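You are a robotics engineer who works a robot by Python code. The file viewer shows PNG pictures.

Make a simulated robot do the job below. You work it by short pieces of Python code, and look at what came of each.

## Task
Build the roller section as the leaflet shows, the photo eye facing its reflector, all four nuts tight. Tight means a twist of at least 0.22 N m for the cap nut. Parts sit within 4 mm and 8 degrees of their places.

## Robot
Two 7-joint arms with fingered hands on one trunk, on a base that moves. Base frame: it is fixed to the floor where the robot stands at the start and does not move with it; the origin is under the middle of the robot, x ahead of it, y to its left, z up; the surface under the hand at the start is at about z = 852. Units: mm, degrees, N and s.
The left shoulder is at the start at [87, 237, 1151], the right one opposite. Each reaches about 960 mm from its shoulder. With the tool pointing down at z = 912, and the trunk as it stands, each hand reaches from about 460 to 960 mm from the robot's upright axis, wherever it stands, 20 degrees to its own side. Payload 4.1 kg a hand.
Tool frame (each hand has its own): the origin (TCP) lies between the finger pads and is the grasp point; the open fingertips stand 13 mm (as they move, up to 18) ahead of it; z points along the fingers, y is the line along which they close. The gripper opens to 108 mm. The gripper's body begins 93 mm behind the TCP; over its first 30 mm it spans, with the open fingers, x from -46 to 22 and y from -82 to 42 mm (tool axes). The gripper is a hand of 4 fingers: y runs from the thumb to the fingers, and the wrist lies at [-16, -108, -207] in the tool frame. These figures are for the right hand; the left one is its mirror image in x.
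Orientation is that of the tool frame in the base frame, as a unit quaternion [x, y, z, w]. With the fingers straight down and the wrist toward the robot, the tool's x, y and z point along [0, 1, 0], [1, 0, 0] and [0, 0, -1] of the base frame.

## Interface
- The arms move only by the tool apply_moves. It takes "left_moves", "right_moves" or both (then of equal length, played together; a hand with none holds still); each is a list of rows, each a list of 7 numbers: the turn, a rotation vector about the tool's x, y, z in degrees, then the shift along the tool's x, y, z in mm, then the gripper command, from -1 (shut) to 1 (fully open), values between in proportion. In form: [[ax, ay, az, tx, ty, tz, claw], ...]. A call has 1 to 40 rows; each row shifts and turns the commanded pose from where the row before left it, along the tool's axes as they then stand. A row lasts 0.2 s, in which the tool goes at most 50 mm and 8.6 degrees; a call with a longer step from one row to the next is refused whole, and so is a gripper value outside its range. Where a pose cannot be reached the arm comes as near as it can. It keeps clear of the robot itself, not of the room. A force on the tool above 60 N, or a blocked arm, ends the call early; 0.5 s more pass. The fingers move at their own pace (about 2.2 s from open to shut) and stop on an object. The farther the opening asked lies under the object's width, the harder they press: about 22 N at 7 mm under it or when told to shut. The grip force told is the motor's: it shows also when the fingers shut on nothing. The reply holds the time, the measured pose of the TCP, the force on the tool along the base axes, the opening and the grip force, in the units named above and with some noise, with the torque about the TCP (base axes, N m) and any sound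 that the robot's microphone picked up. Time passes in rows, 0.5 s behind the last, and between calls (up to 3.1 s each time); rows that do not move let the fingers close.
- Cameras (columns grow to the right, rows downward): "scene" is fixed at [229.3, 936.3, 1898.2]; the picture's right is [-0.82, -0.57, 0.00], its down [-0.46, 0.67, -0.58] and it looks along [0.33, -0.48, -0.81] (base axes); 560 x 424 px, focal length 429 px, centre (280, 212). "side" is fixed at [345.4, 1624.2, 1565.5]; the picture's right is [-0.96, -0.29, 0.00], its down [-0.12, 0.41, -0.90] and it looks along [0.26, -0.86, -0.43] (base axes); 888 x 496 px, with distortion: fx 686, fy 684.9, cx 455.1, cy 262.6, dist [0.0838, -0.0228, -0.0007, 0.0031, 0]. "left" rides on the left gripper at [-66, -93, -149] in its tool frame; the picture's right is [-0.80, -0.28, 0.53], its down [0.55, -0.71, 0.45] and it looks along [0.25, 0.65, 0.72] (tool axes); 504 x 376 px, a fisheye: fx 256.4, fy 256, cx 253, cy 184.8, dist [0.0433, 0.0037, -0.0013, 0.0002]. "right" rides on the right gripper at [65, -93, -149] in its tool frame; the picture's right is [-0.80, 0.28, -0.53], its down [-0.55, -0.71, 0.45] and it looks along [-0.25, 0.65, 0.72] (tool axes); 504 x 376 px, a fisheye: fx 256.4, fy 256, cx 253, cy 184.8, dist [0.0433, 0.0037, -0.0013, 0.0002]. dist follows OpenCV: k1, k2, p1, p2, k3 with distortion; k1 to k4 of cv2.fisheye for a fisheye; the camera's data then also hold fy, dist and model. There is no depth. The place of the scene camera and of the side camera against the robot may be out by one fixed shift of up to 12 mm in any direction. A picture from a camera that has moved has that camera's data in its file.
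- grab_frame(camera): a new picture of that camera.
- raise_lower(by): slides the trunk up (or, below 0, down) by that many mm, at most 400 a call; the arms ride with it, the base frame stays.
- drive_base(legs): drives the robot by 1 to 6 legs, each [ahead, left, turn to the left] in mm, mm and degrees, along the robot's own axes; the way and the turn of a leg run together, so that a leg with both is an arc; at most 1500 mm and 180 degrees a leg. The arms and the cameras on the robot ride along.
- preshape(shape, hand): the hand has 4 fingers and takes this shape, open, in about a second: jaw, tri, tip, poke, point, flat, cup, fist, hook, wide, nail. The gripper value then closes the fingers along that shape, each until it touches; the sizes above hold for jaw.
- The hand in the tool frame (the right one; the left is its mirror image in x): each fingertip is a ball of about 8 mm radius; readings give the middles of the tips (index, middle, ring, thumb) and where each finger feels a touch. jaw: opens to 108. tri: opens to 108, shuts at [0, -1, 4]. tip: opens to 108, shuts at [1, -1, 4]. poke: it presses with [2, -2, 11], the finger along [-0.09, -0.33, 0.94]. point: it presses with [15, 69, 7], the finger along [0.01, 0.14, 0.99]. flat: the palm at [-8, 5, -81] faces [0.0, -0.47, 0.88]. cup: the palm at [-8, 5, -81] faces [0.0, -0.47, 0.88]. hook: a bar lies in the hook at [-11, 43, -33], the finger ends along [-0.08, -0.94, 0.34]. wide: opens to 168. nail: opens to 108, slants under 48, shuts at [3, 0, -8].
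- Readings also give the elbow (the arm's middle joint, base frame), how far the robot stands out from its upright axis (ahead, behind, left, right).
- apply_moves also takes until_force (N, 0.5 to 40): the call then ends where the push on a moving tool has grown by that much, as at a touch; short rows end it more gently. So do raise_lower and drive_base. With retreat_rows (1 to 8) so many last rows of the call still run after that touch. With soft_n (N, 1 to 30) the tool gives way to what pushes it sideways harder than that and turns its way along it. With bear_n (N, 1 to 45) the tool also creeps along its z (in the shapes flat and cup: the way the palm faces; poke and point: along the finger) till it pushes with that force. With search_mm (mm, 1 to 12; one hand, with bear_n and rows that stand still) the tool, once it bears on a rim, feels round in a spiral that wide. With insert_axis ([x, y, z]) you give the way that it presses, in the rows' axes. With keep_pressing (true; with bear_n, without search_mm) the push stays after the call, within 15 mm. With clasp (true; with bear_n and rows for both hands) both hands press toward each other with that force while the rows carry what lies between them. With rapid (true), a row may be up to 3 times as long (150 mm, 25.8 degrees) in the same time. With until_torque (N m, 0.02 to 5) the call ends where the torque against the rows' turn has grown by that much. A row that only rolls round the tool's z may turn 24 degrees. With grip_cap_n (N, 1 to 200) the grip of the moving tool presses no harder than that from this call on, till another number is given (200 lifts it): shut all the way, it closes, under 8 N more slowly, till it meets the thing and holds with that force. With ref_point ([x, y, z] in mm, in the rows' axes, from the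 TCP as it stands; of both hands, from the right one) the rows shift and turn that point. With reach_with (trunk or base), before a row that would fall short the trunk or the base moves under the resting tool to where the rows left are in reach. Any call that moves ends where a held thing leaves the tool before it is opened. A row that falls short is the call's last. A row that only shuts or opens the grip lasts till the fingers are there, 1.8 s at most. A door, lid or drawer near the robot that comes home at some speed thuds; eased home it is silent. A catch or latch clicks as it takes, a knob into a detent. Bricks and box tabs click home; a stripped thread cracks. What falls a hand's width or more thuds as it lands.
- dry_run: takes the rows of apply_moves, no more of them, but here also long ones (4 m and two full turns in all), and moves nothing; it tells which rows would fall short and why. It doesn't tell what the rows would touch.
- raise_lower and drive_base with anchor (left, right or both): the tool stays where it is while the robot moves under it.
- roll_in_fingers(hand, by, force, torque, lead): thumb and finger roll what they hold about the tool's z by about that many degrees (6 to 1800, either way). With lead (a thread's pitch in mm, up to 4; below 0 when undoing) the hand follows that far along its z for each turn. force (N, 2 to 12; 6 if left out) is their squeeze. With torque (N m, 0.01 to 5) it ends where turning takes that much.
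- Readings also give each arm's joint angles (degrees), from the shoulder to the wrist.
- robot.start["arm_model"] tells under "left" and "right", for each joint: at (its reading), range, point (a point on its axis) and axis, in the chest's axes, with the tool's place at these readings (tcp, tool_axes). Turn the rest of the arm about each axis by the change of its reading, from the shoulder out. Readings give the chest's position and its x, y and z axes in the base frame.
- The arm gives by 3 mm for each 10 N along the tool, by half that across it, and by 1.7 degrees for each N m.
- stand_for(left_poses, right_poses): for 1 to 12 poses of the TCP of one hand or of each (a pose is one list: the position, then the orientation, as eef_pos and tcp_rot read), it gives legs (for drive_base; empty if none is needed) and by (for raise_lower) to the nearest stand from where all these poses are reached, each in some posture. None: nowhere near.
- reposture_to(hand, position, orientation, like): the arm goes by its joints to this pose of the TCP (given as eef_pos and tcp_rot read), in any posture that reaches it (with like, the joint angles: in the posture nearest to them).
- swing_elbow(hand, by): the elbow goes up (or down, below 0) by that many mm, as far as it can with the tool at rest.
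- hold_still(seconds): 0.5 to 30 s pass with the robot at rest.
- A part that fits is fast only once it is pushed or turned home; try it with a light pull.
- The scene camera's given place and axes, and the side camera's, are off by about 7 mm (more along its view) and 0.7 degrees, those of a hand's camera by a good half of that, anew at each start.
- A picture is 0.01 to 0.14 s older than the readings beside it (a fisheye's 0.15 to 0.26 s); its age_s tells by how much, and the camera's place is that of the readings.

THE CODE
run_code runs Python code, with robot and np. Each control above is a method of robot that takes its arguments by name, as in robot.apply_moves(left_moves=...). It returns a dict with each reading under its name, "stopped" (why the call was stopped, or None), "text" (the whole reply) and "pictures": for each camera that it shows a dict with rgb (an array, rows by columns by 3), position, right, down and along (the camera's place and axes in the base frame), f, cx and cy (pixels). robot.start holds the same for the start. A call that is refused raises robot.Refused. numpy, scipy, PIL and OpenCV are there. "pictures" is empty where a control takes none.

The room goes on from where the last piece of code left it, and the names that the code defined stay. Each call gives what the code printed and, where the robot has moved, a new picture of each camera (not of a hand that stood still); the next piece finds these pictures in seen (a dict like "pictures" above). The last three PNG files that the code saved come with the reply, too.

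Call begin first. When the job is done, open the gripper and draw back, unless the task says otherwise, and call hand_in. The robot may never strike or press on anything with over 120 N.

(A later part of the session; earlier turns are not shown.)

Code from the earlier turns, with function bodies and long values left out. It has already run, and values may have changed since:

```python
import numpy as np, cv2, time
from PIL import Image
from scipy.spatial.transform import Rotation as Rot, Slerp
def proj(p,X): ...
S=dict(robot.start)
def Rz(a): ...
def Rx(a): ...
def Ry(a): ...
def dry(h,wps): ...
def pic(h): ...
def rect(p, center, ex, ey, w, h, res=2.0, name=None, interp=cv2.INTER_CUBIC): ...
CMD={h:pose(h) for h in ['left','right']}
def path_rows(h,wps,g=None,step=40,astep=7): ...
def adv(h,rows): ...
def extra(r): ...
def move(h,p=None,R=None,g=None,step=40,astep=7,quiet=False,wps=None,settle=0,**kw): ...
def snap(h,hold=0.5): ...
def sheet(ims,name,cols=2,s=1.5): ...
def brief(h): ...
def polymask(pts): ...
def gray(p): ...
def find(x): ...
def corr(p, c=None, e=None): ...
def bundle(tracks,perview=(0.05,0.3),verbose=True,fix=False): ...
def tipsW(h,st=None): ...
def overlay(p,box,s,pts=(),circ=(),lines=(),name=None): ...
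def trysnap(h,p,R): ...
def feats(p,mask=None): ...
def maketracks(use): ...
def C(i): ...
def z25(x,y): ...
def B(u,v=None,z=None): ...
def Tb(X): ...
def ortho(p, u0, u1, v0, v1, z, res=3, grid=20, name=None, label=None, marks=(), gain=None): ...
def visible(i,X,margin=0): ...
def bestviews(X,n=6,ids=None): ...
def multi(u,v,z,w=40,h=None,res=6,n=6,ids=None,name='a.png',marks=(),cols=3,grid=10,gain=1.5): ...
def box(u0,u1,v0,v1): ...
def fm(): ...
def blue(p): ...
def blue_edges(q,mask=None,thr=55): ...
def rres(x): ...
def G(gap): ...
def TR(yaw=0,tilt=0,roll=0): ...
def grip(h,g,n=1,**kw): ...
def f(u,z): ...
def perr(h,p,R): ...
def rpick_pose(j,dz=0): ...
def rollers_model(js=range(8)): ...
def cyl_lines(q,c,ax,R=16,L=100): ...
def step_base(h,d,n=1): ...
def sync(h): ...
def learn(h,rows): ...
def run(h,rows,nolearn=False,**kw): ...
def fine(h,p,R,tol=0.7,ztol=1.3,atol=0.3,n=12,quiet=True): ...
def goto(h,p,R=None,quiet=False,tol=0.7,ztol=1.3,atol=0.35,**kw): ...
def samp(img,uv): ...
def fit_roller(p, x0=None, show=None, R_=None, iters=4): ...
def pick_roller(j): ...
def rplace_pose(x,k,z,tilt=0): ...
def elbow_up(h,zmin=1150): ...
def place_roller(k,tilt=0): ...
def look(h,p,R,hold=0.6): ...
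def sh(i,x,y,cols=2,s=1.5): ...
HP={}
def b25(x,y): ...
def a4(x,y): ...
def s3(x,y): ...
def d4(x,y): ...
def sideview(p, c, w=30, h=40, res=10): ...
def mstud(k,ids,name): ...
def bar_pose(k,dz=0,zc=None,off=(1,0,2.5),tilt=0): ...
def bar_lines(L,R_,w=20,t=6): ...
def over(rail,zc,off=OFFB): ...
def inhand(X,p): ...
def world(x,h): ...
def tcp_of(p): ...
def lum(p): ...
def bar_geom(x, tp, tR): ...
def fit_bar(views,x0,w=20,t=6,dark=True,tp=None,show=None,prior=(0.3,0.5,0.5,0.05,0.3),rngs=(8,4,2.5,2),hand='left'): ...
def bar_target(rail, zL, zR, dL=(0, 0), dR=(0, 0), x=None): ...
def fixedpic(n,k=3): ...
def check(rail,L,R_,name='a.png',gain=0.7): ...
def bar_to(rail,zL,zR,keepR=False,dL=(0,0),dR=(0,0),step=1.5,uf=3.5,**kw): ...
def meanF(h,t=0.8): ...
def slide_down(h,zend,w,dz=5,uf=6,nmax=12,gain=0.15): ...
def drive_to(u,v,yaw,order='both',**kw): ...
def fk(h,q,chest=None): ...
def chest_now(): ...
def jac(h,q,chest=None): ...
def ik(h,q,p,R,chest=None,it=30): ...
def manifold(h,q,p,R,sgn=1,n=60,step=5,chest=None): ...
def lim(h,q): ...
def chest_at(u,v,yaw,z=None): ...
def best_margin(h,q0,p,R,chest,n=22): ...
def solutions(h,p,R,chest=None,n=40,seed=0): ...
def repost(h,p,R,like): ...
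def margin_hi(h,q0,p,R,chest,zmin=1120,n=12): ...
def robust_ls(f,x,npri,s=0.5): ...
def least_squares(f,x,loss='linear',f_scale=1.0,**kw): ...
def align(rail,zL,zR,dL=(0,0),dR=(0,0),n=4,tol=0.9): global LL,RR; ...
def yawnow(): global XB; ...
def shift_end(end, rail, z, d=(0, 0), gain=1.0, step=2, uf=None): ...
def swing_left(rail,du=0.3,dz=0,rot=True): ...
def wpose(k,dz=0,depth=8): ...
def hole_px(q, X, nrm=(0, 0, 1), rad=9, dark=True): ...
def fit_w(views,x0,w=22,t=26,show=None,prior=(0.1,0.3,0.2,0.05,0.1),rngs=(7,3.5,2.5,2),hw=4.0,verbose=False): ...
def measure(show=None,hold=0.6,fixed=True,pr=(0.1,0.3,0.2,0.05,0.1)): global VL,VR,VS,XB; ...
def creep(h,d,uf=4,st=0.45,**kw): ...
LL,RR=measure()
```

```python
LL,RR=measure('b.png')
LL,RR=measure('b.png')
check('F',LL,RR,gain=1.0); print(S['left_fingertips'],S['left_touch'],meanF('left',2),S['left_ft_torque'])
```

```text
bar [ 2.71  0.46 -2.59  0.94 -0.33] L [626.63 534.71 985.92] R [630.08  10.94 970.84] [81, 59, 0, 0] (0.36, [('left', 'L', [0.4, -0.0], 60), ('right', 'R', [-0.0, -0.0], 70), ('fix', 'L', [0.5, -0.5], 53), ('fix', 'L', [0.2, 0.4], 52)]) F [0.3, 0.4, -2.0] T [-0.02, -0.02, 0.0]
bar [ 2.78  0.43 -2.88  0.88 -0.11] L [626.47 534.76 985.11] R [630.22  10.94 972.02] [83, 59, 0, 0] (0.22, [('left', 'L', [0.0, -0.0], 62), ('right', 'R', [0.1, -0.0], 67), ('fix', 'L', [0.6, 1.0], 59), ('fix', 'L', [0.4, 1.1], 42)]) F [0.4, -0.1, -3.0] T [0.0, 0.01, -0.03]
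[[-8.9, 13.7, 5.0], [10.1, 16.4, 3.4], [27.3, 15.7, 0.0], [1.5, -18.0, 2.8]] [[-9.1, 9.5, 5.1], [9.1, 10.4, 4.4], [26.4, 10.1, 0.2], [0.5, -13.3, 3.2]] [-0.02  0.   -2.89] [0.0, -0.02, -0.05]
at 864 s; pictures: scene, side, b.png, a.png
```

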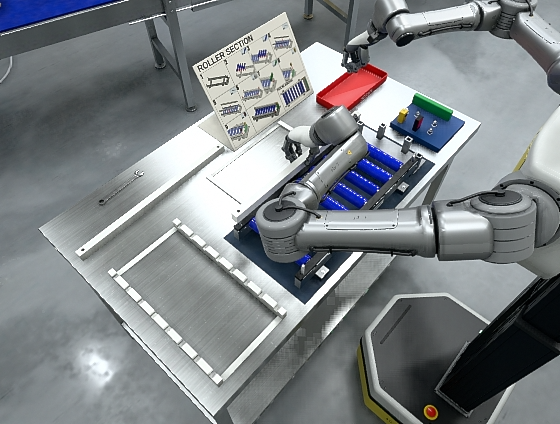

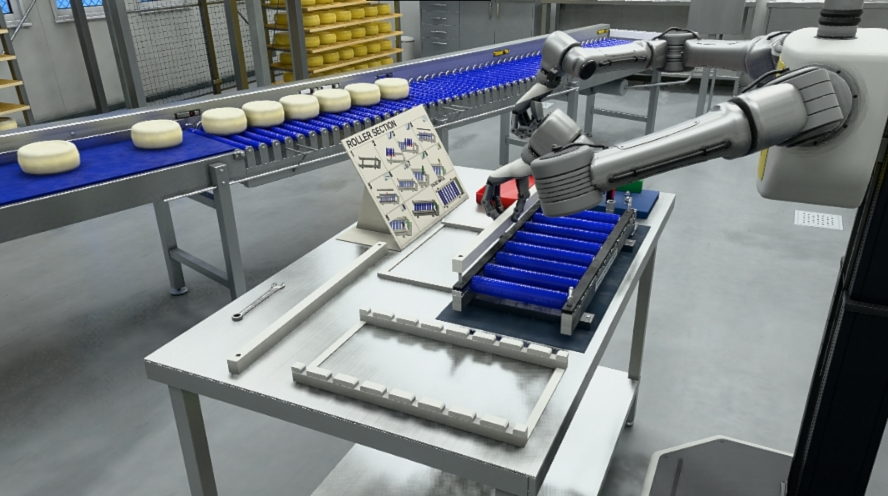

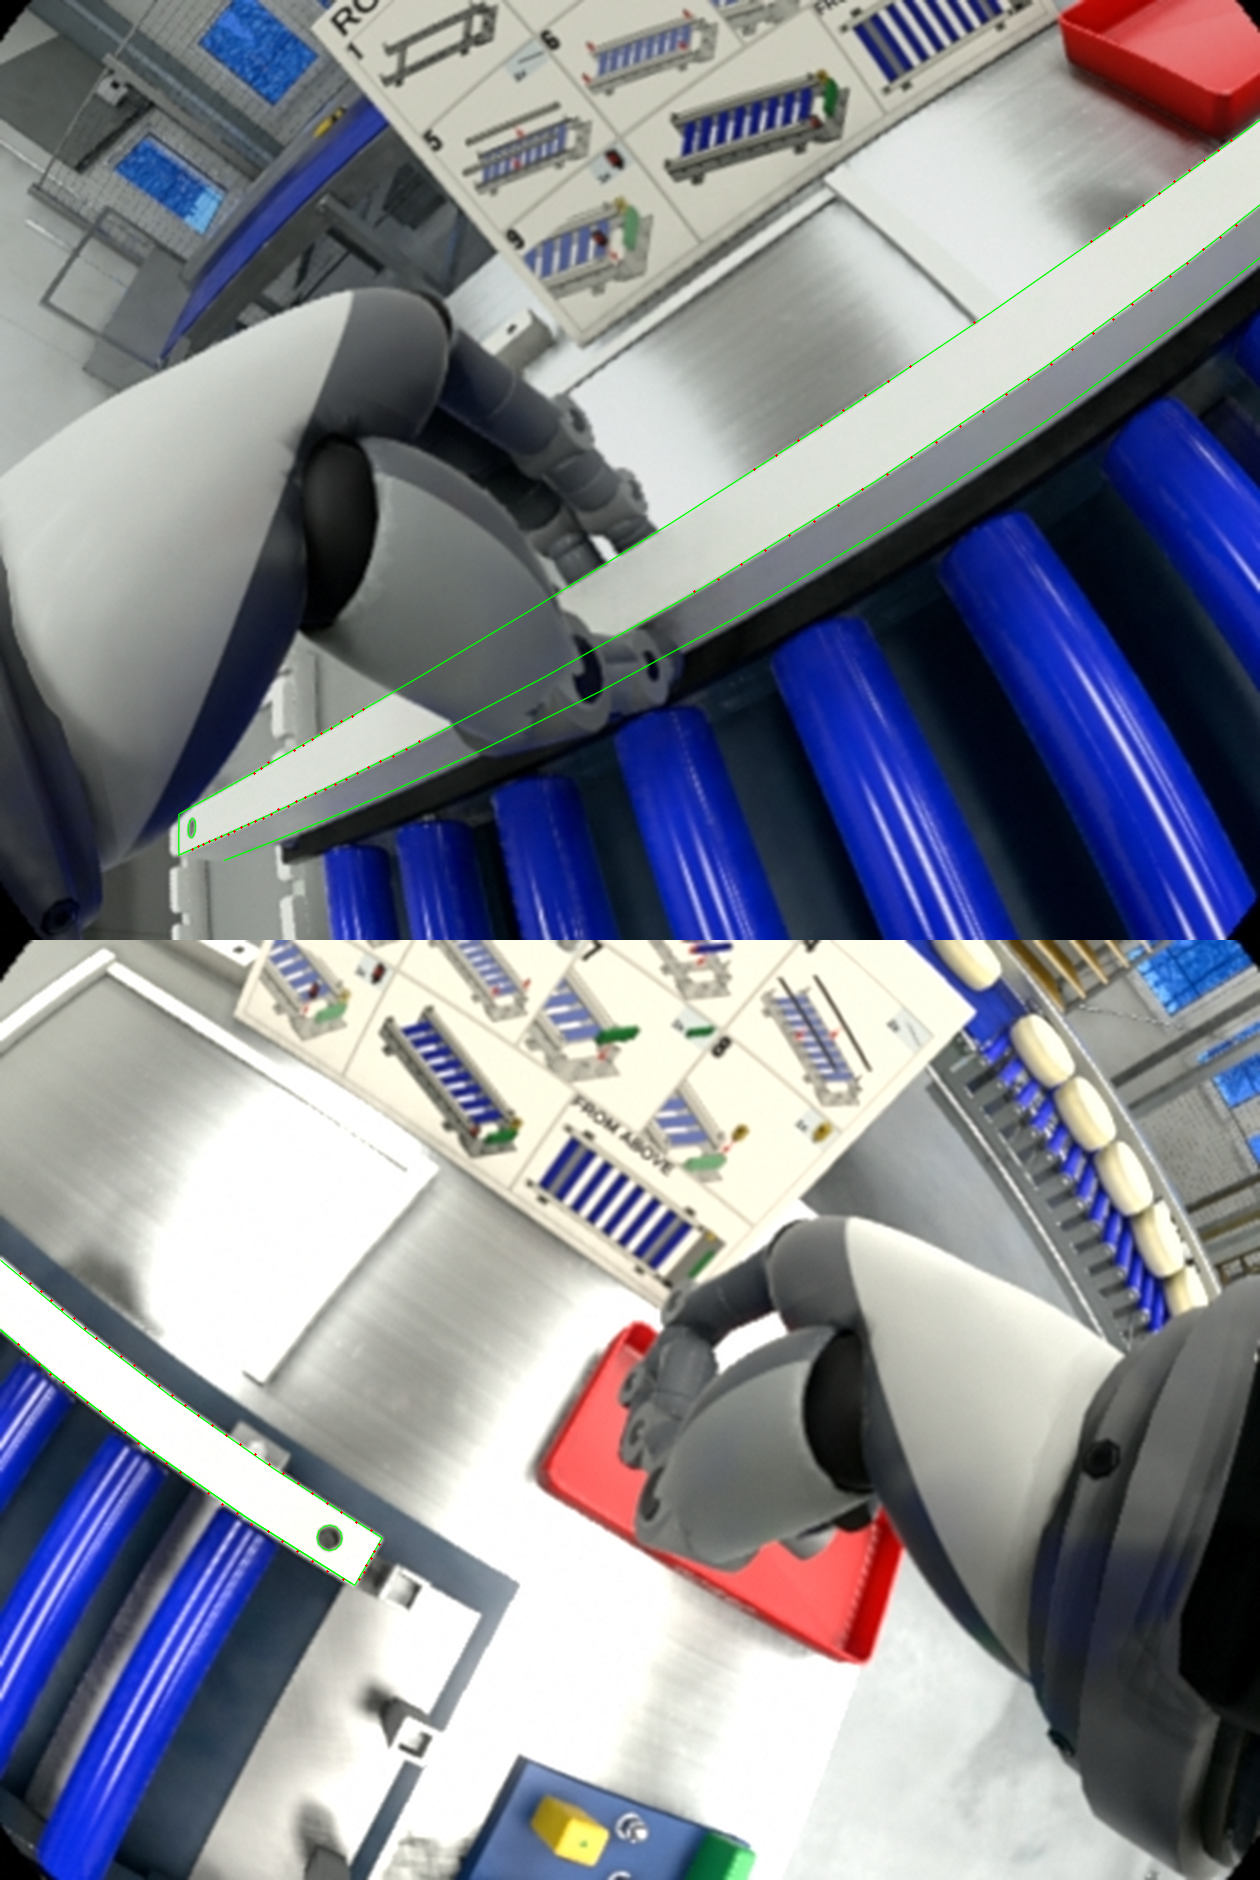

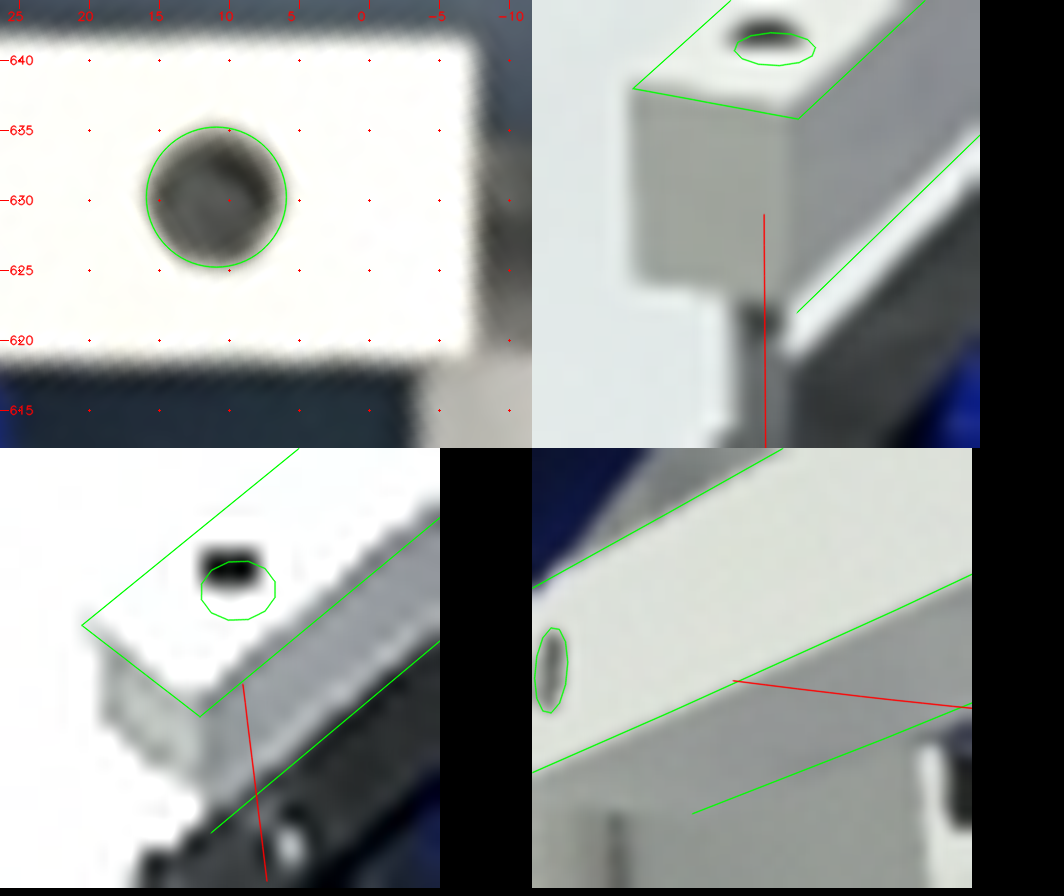

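```python
p,R=CMD['left']
Rn=Rot.from_rotvec(np.radians(-1.1)*B(1,0,0))*R
r=run('left',path_rows('left',[(p+B(0,0,-10),Rn)],step=0.45,astep=0.1),nolearn=True,until_force=5); print(r['stopped'])
LL,RR=measure()
creep('left',B(0.5,0,-13),uf=5)
LL,RR=measure()
check('F',LL,RR,gain=1.0)
```

```text
None
bar [ 4.46 -0.55 -4.18  1.    0.37] L [628.57 534.69 968.5 ] R [630.47  10.7  970.24] [82, 60, 0, 0] (0.2, [('left', 'L', [-0.2, 0.2], 59), ('right', 'R', [0.0, 0.2], 55), ('fix', 'L', [-0.3, 1.4], 57), ('fix', 'L', [-0.3, 0.9], 52)]) F [0.1, 0.3, -3.1] T [0.03, 0.03, 0.02]
 creep [630.66 271.14 953.1 ] None [-0.2, 1.3, -3.5]
bar [ 3.44 -0.82 -4.6   0.79  0.5 ] L [627.76 534.9  957.68] R [630.71  10.92 959.78] [86, 61, 0, 0] (0.21, [('left', 'L', [-0.4, -0.1], 48), ('right', 'R', [-0.0, 0.5], 43), ('fix', 'L', [-0.6, 1.1], 64), ('fix', 'L', [-0.1, 0.3], 47)]) F [-0.1, 0.3, -3.1] T [-0.01, 0.03, -0.01]
at 877 s; pictures: scene, left, side, a.png
```

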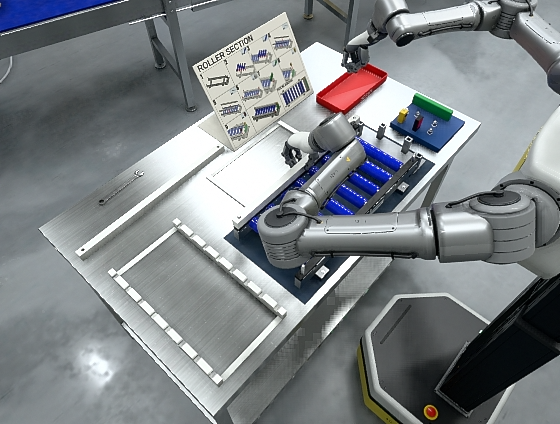

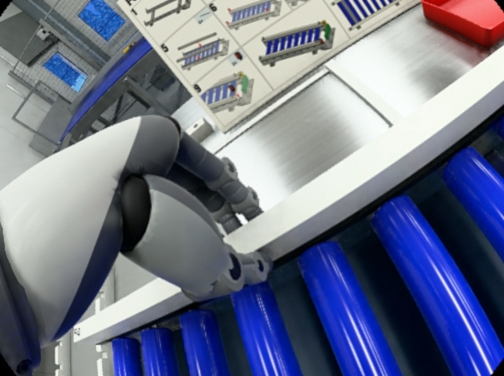

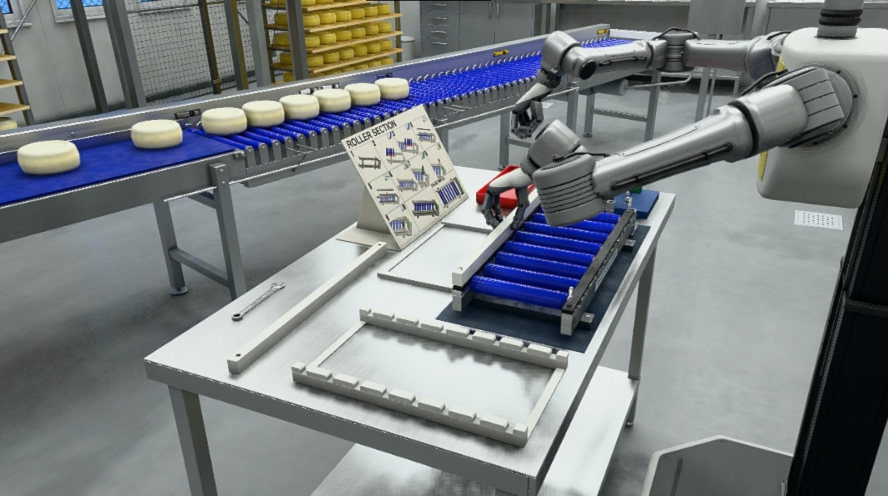

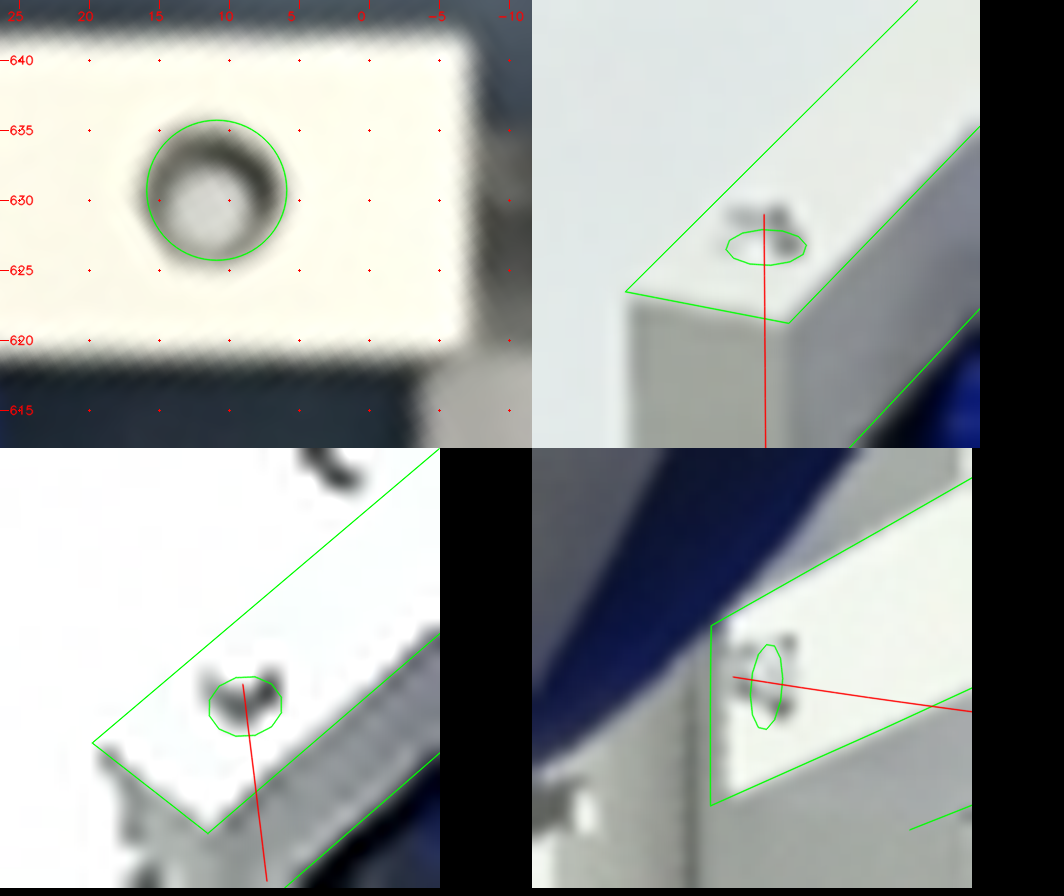

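```python
creep('left',B(0.3,0,-15),uf=6)
print(meanF('left'),S['left_ft_torque'])
LL,RR=measure()
check('F',LL,RR,gain=1.0)
```

```text
creep [630.12 270.67 947.  ] stopped in row 25 (left hand): the force on the tool changed by as much as was asked; the commanded pose now lies on the row's line, as far along as the tool got [0.4, -0.1, -1.7]
[-0.26 -0.2  -1.98] [-0.03, 0.0, -0.05]
bar [ 4.05 -0.59 -4.3   1.02  0.06] L [629.13 534.75 950.49] R [630.57  10.75 949.08] [79, 63, 0, 0] (0.2, [('left', 'L', [-0.0, -0.0], 75), ('right', 'R', [-0.1, 0.2], 44), ('fix', 'L', [-0.0, 1.1], 62)]) F [0.1, 0.2, -1.8] T [0.03, 0.0, -0.03]
at 883 s; pictures: scene, left, side, a.png
```

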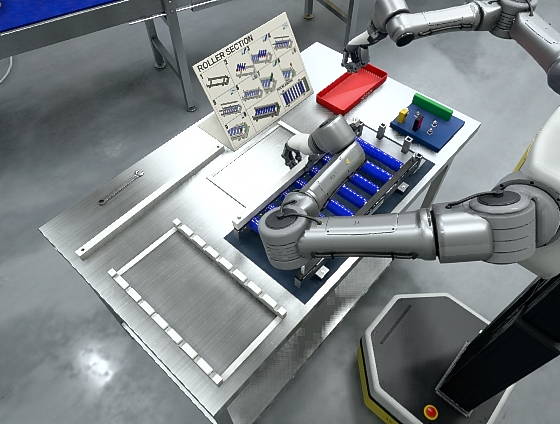

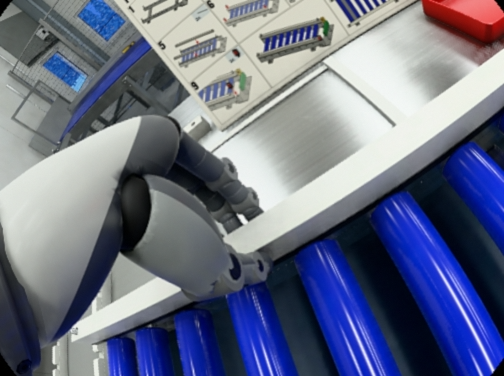

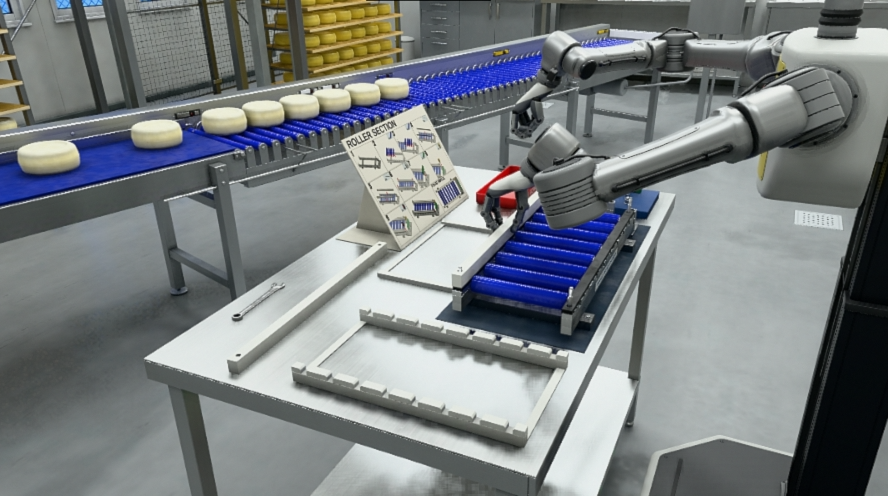

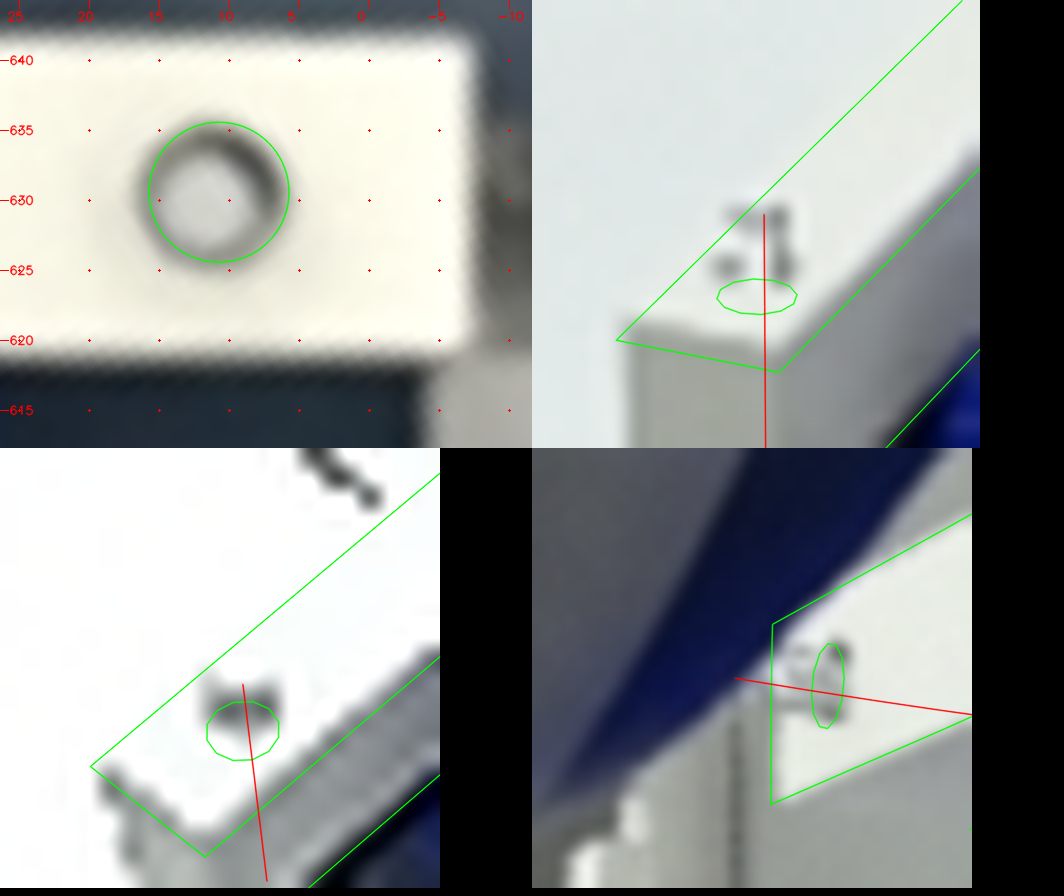

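```python
sd=fixedpic('side',6)
u=proj(sd,B(628,553,930)); print(u)
x0,y0=int(u[0]-30),int(u[1]-30)
def box_lines(u0,u1,v0,v1,z0,z1):
    P=lambda u,v,z:B(u,v,z)
    return [[P(u0,v0,z),P(u1,v0,z),P(u1,v1,z),P(u0,v1,z),P(u0,v0,z)] for z in (z0,z1)]+[[P(u,v,z0),P(u,v,z1)] for u in (u0,u1) for v in (v0,v1)]
a1=overlay(sd,(x0,y0,x0+70,y0+55),12)
a2=rect(sd,B(628,552.6,925),B(-1,0,0),[0,0,-1],70,80,9).copy()
for z in range(890,965,5):
    y=int((965-z)*9); cv2.line(a2,(0,y),(25,y),(255,0,0),1); cv2.putText(a2,str(z),(26,y+4),0,0.4,(255,0,0),1)
a3=rect(sd,B(402.5,552.6,925),B(-1,0,0),[0,0,-1],70,80,9).copy()
for z in range(890,965,5):
    y=int((965-z)*9); cv2.line(a3,(0,y),(25,y),(255,0,0),1); cv2.putText(a3,str(z),(26,y+4),0,0.4,(255,0,0),1)
sheet([a1,a2,a3],'a.png',2,1)
a=snap('left')
b1=rect(corr(a),B(618.5,160,930),B(0,-1,0),[0,0,-1],220,60,6).copy(); b1=(255*(b1/255.)**0.6).astype(np.uint8)
for z in range(905,960,5):
    y=int((960-z)*6); cv2.line(b1,(0,y),(25,y),(255,0,0),1); cv2.putText(b1,str(z),(26,y+4),0,0.4,(255,0,0),1)
Image.fromarray(b1).save('b.png')
```

```text
[456.37 285.15]
at 884 s; pictures: scene, side, a.png, b.png
```

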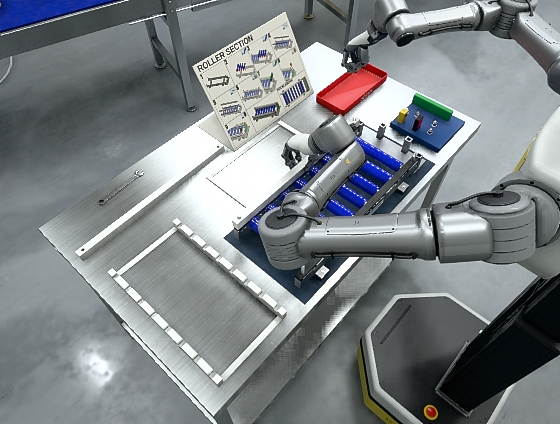

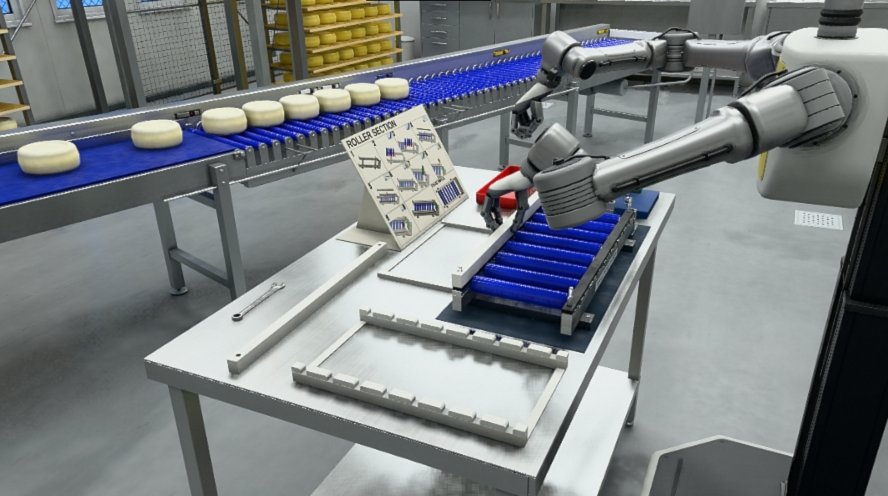

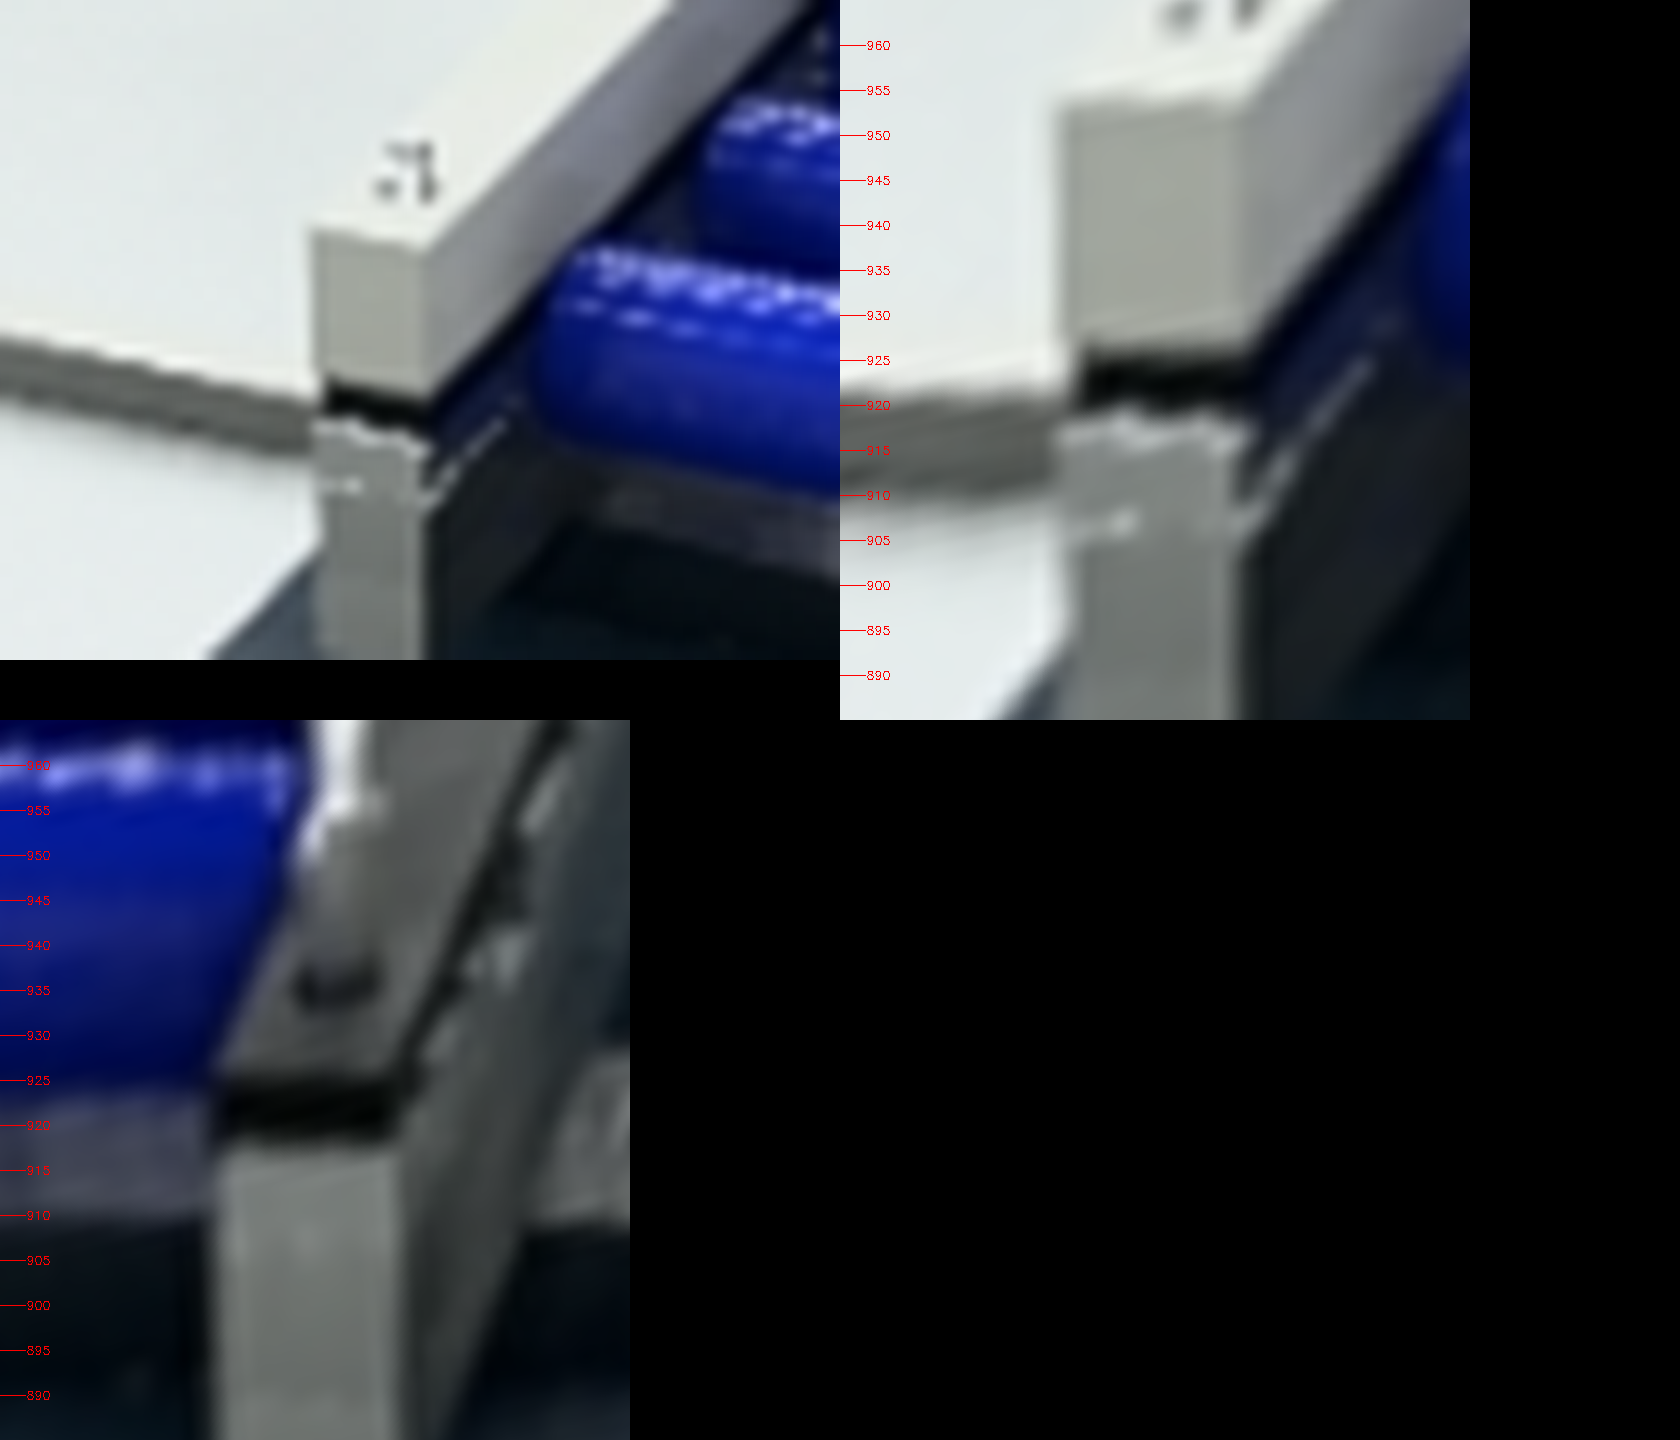

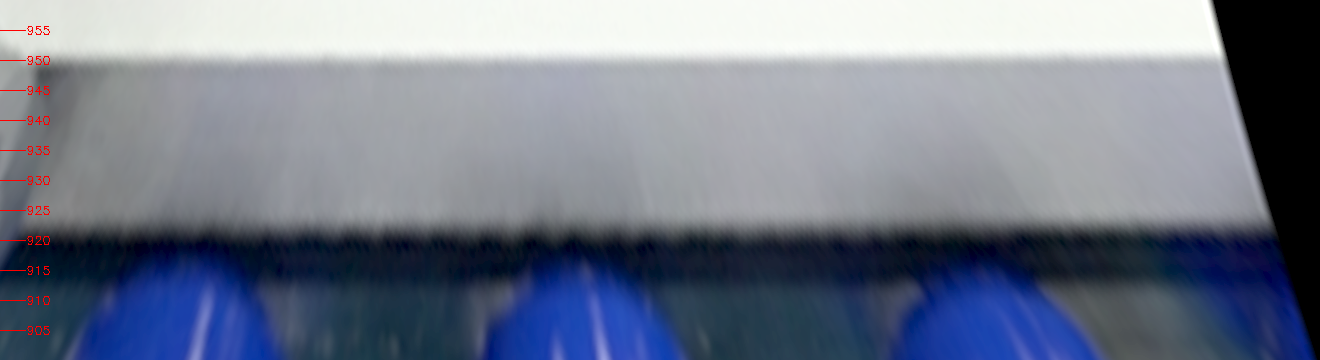

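```python
BT=28
grip('left',G(36),2)
p,R=CMD['left']
move('left',wps=[(p+[0,0,40],R),(p+[0,0,110],TR(0,0))],step=12)
move('right',B(640,-90,1150),TR(0,10),quiet=True)
a=snap('left')
# reach for w2
p0,R=wpose('w2',0,11); print(Tb(p0))
print(robot.stand_for(left_poses=[list(map(float,p0))+list(map(float,R.as_quat())),list(map(float,p0+[0,0,100]))+list(map(float,R.as_quat()))]))
```

```text
left t=885.5 pos=[661.2 184.3 946.1] eul=[ 0.33 -0.14 -6.49] F=[-0.5, -1.0, 0.0] T=[0.02, 0.01, 0.0] gap=33.8 gf=0.1 elb=[ 472.  544. 1175.] stop=None [[-8.3, 26.4, 3.6], [10.2, 26.2, 4.4], [27.5, 26.3, -0.2], [2.0, -26.9, 4.0]] 
left t=887.9 pos=[ 660.5  184.5 1058.3] eul=[-0.49 -0.03 -7.54] F=[-0.3, -0.1, 0.3] T=[-0.02, 0.01, 0.05] gap=33.8 gf=0.1 elb=[ 486.  551. 1232.] stop=None 
[922.19 603.82 870.46]
{'stopped': None, 'text': 'legs: [[0.0, 300.0, 0.0], [0.0, 0.0, -60.0]]\nby: -100.0', 'legs': [[0.0, 300.0, 0.0], [0.0, 0.0, -60.0]], 'by': -100.0, 'pictures': {}}
at 890 s; pictures: scene, right, left, side
```

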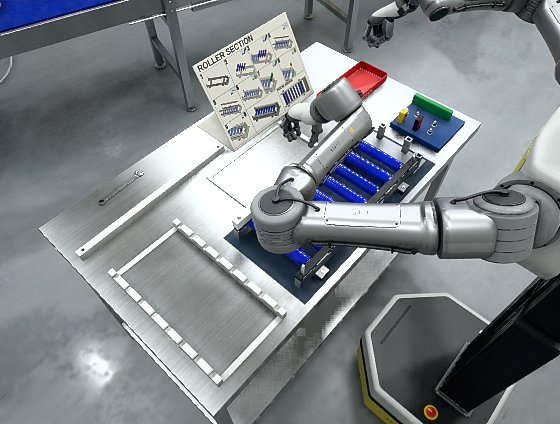

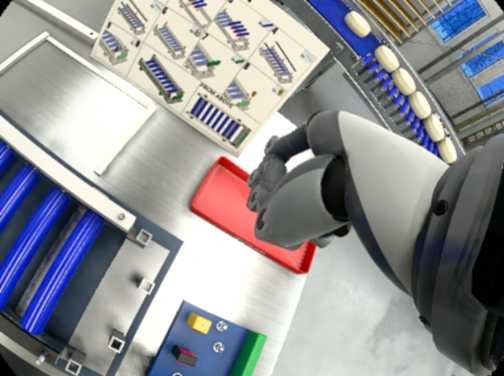

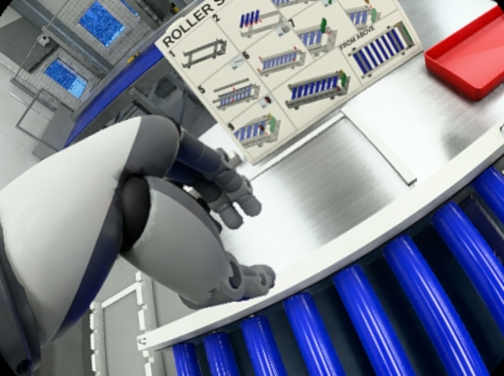

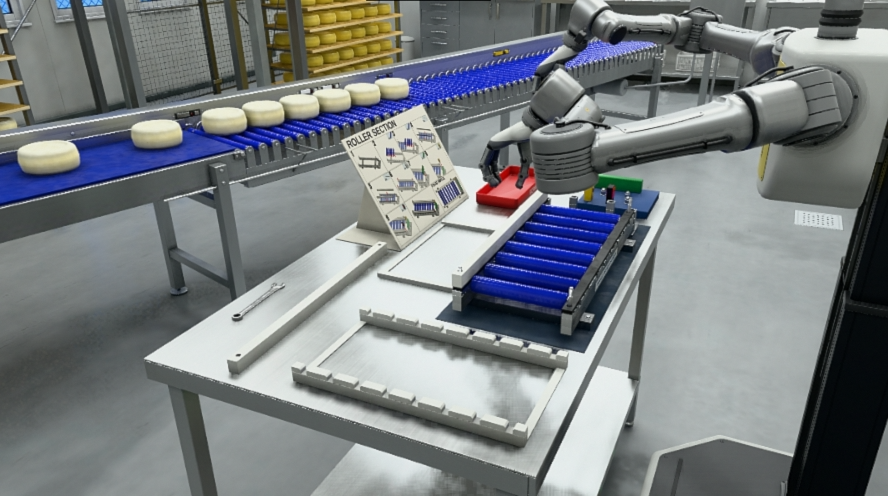

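```python
q0=np.array(S['left_joint angles'])
p0,R=wpose('w2',0,11)
for u,v,yaw in [(35,330,0),(35,360,0),(35,340,-10),(35,360,-15),(35,390,-20),(35,300,-15)]:
    for z in (1180,1220,1260):
        print(u,v,yaw,z,margin_hi('left',q0,p0,R,chest_at(u,v,yaw,z),zmin=1080))
```

```text
35 330 0 1180 (48, [80, 37, -96, 50, 77, -38, 45], [486, 679, 1163])
35 330 0 1220 (43, [79, 33, -103, 45, 83, -32, 44], [490, 659, 1187])
35 330 0 1260 (34, [76, 28, -105, 36, 89, -29, 39], [491, 632, 1195])
35 360 0 1180 (49, [80, 35, -96, 51, 75, -39, 49], [490, 697, 1163])
35 360 0 1220 (44, [78, 32, -98, 46, 76, -36, 48], [491, 681, 1177])
35 360 0 1260 (36, [78, 26, -111, 38, 89, -28, 45], [495, 648, 1203])
35 340 -10 1180 (65, [69, 55, -82, 67, 62, -45, 54], [498, 732, 1150])
35 340 -10 1220 (61, [67, 52, -83, 63, 60, -41, 55], [500, 722, 1169])
35 340 -10 1260 (56, [64, 49, -85, 58, 59, -37, 56], [502, 709, 1187])
35 360 -15 1180 (67, [62, 61, -74, 73, 56, -48, 57], [507, 756, 1141])
35 360 -15 1220 (68, [60, 58, -76, 70, 54, -44, 59], [508, 748, 1161])
35 360 -15 1260 (63, [58, 55, -78, 65, 53, -41, 60], [509, 736, 1180])
35 390 -20 1180 (65, [59, 67, -73, 79, 54, -49, 63], [520, 780, 1147])
35 390 -20 1220 (69, [57, 64, -75, 75, 51, -46, 65], [522, 773, 1167])
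35 390 -20 1260 (69, [55, 61, -76, 71, 49, -42, 67], [523, 762, 1185])
35 300 -15 1180 (69, [61, 65, -74, 71, 61, -44, 51], [493, 719, 1148])
35 300 -15 1220 (66, [59, 62, -76, 68, 60, -40, 52], [496, 710, 1168])
35 300 -15 1260 (61, [60, 60, -84, 63, 60, -34, 55], [503, 696, 1199])
at 890 s; pictures: none, as the robot has not moved
```

```python
drive_to(22,340,-12)
p,R=wpose('w2',45,11)
p0,_=wpose('w2',0,11); print(dry('left',[(B(760,520,1040),R),(p+[0,0,50],R),(p,R),(p0,R)]))
move('left',wps=[(B(760,520,1040),R),(p+[0,0,50],R)],g=G(38))
a1=snap('left')
goto('left',p,R)
a=snap('left')
print(Tb(tipsW('left')),S['left_joint angles'])
L,R_=B(HP['w2L']),B(HP['w2R'])
for q in (a1,a):
    for X in (L,R_):
        if visible(corr(q),X) if False else True:
            u=proj(corr(q),X)
            if 5<u[0]<499 and 5<u[1]<371:
                hp=hole_px(corr(q),X); print(None if hp is None else (Tb(hp[0]),hp[2]))
im=overlay(corr(a),(0,0,504,376),2.5,lines=[(corr(a),l,(0,255,0)) for l in bar_lines(L,R_,22,28)],name='a.png')
```

```text
base [ 21.61 342.48] -11.9 None 
every row is in reach
left fingertips at the last pose, as now bent (base frame): [[1020.0, 465.0, 866.0], [1022.0, 483.0, 866.0], [1023.0, 500.0, 870.0], [968.0, 481.0, 866.0]]
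left t=895.7 pos=[996.9 474.9 962.5] eul=[ 0.    0.   -5.91] F=[-0.4, -0.8, 0.2] T=[0.06, -0.02, 0.02] gap=35.0 gf=0.0 elb=[ 584.  663. 1217.] stop=None 
goto left True T [922.15 604.3  915.1 ] err [-0.02 -0.48  0.36] [-0.05  0.01 -0.09] elb [ 581.  650. 1190.] gap 35.0 tries 0
[[948.98 596.96 911.2 ]
 [949.62 614.98 910.8 ]
 [949.   631.67 915.1 ]
 [895.38 605.59 910.8 ]] [57.8, 51.8, -67.2, 63.0, 52.7, -46.0, 50.1]
(array([914.52, 864.76, 877.23]), np.float64(62.30810330771021))
(array([915.62, 867.81, 877.23]), np.float64(61.50176056338029))
at 898 s; pictures: scene, right, left, side, a.png
```

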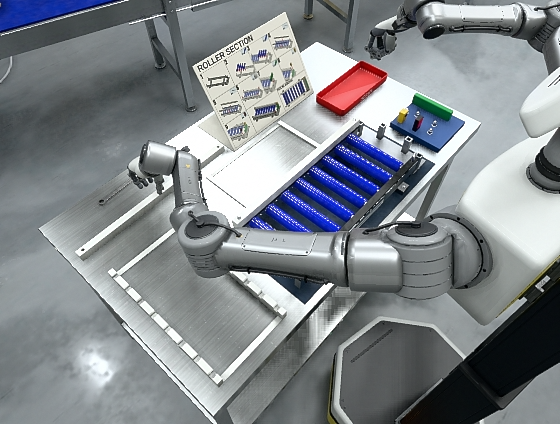

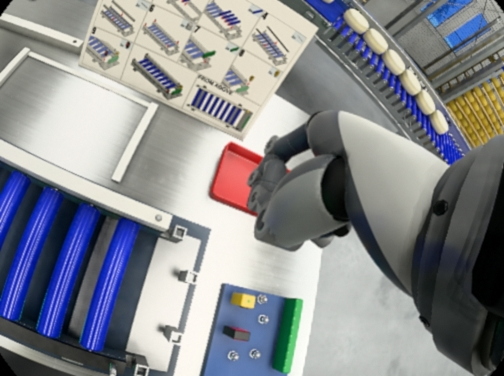

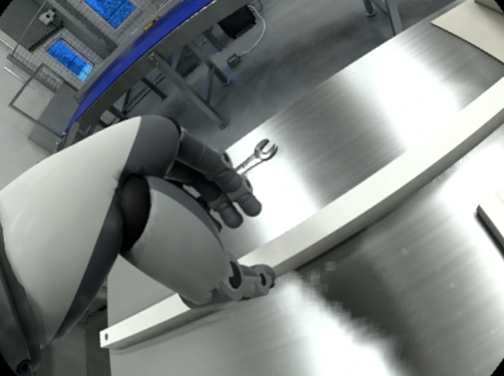

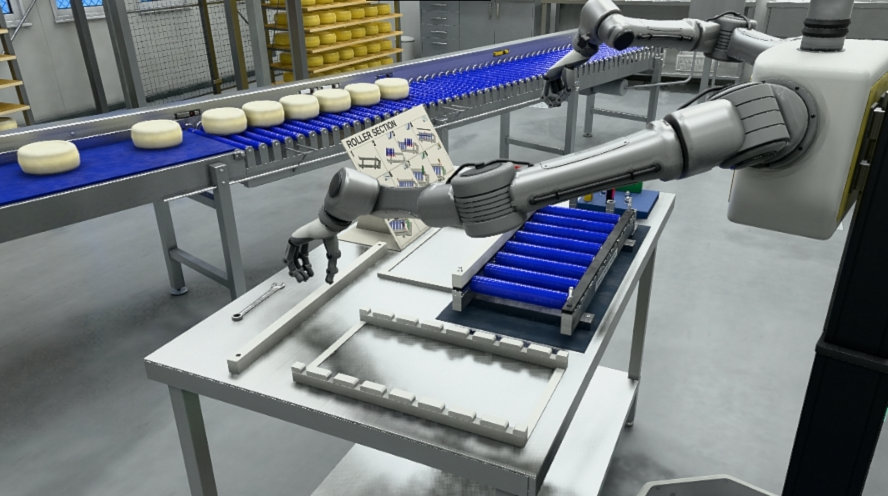

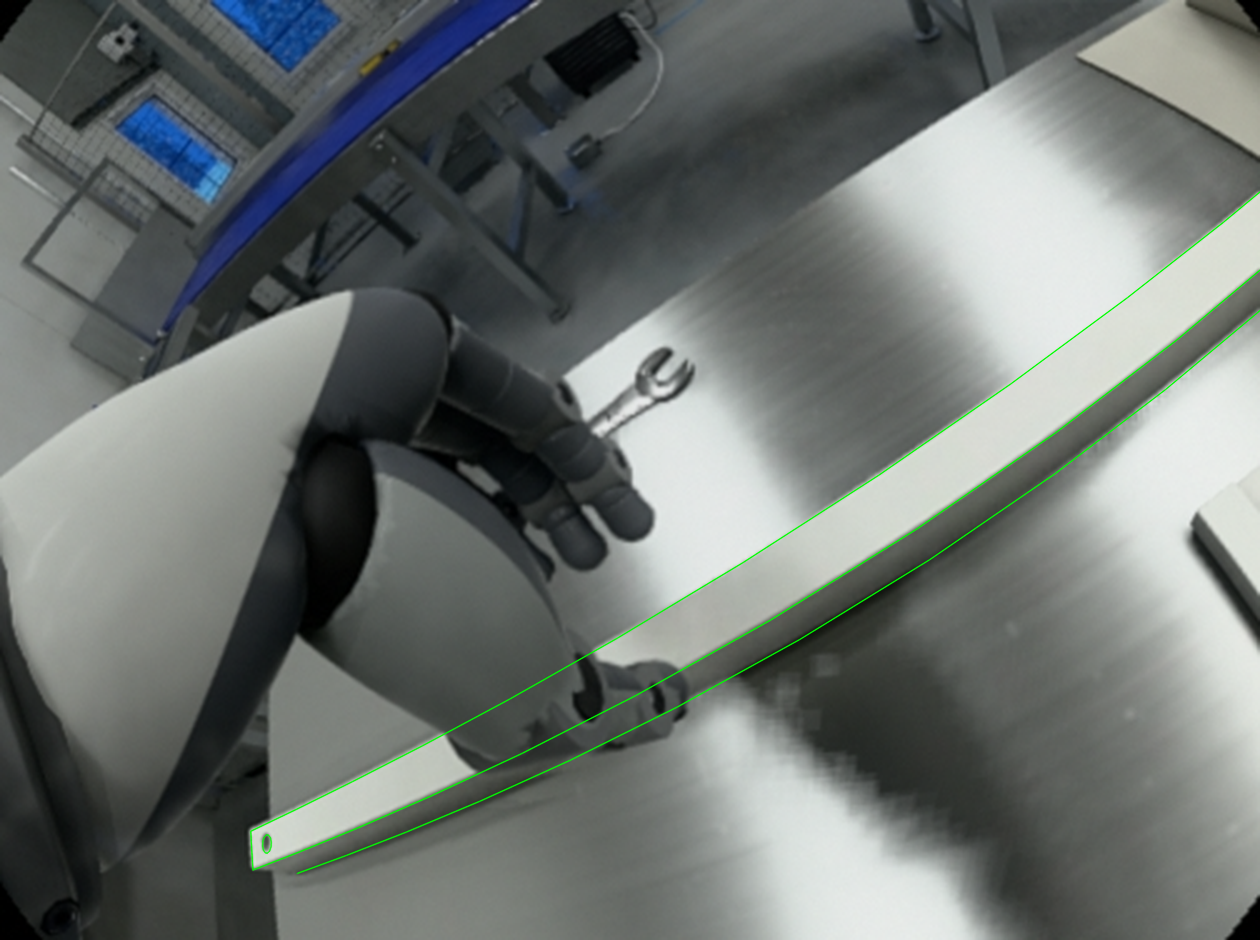

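```python
p0,R=wpose('w2',0,11)
r=move('left',p0,R,step=5,until_force=5)
if not r['stopped']:
    goto('left',p0,R,tol=0.8)
    grip('left',-1,3,grip_cap_n=12)
    print(meanF('left'),S['left_ft_torque'],S['left_finger_gap'],S['left_touch'])
    move('left',wps=[(p0+B(0,2,8),R),(p0+B(0,30,20),R)],step=4)
    print(meanF('left'),S['left_ft_torque'],S['left_finger_gap'],S['left_touch'])
    a=snap('left')
    x,L,R_,n,e=fit_w([a,fixedpic('side'),fixedpic('scene')],[1,-1.5,-7,0,0],22,28,show='a.png'); print(x,L,R_,n,e)
```

```text
left t=900.4 pos=[995.2 476.7 870.1] eul=[ 0.    0.   -5.91] F=[-0.3, 0.2, -0.5] T=[-0.02, -0.03, 0.0] gap=35.0 gf=0.1 elb=[ 579.  636. 1169.] stop=None 
goto left True T [922.39 603.23 871.1 ] err [-0.12  0.62 -0.64] [-0.05  0.01 -0.09] elb [ 578.  635. 1168.] gap 35.0 tries 0
left t=902.9 pos=[994.9 474.5 871. ] eul=[ 0.  0. -6.] F=[-0.4, -0.1, -0.3] T=[-0.01, 0.03, -0.06] gap=17.7 gf=12.5 elb=[ 582.  636. 1166.] stop=None [[-9.0, 16.8, 4.2], [10.2, 17.2, 4.4], [27.4, 17.1, -0.3], [-0.7, -16.9, 2.8]] 
[-0.38  0.11 -0.02] [-0.04, 0.0, -0.04] 17.8 [[-8.3, 11.3, 4.3], [8.8, 10.8, 4.6], [27.7, 10.9, 0.0], [-0.7, -10.2, 2.9]]
left t=907.3 pos=[998.  504.8 892.8] eul=[ 0.    0.   -5.91] F=[0.3, 0.0, -3.5] T=[0.0, -0.02, -0.02] gap=17.8 gf=12.1 elb=[ 576.  660. 1185.] stop=None 
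[-0.18 -0.02 -3.41] [-0.01, -0.02, -0.03] 17.8 [[-9.3, 11.4, 4.4], [7.9, 10.9, 4.1], [27.0, 10.3, 0.3], [0.2, -11.8, 2.7]]
[ 0.85  1.   -5.77 -1.11 -0.64] [908.47 896.   898.26] [934.75 372.68 893.84] [87, 0, 0] (0.1, [('left', 'L', [0.0, 0.0], 66), ('fix', 'L', [0.1, 0.1], 45)])
at 909 s; pictures: scene, left, side
```

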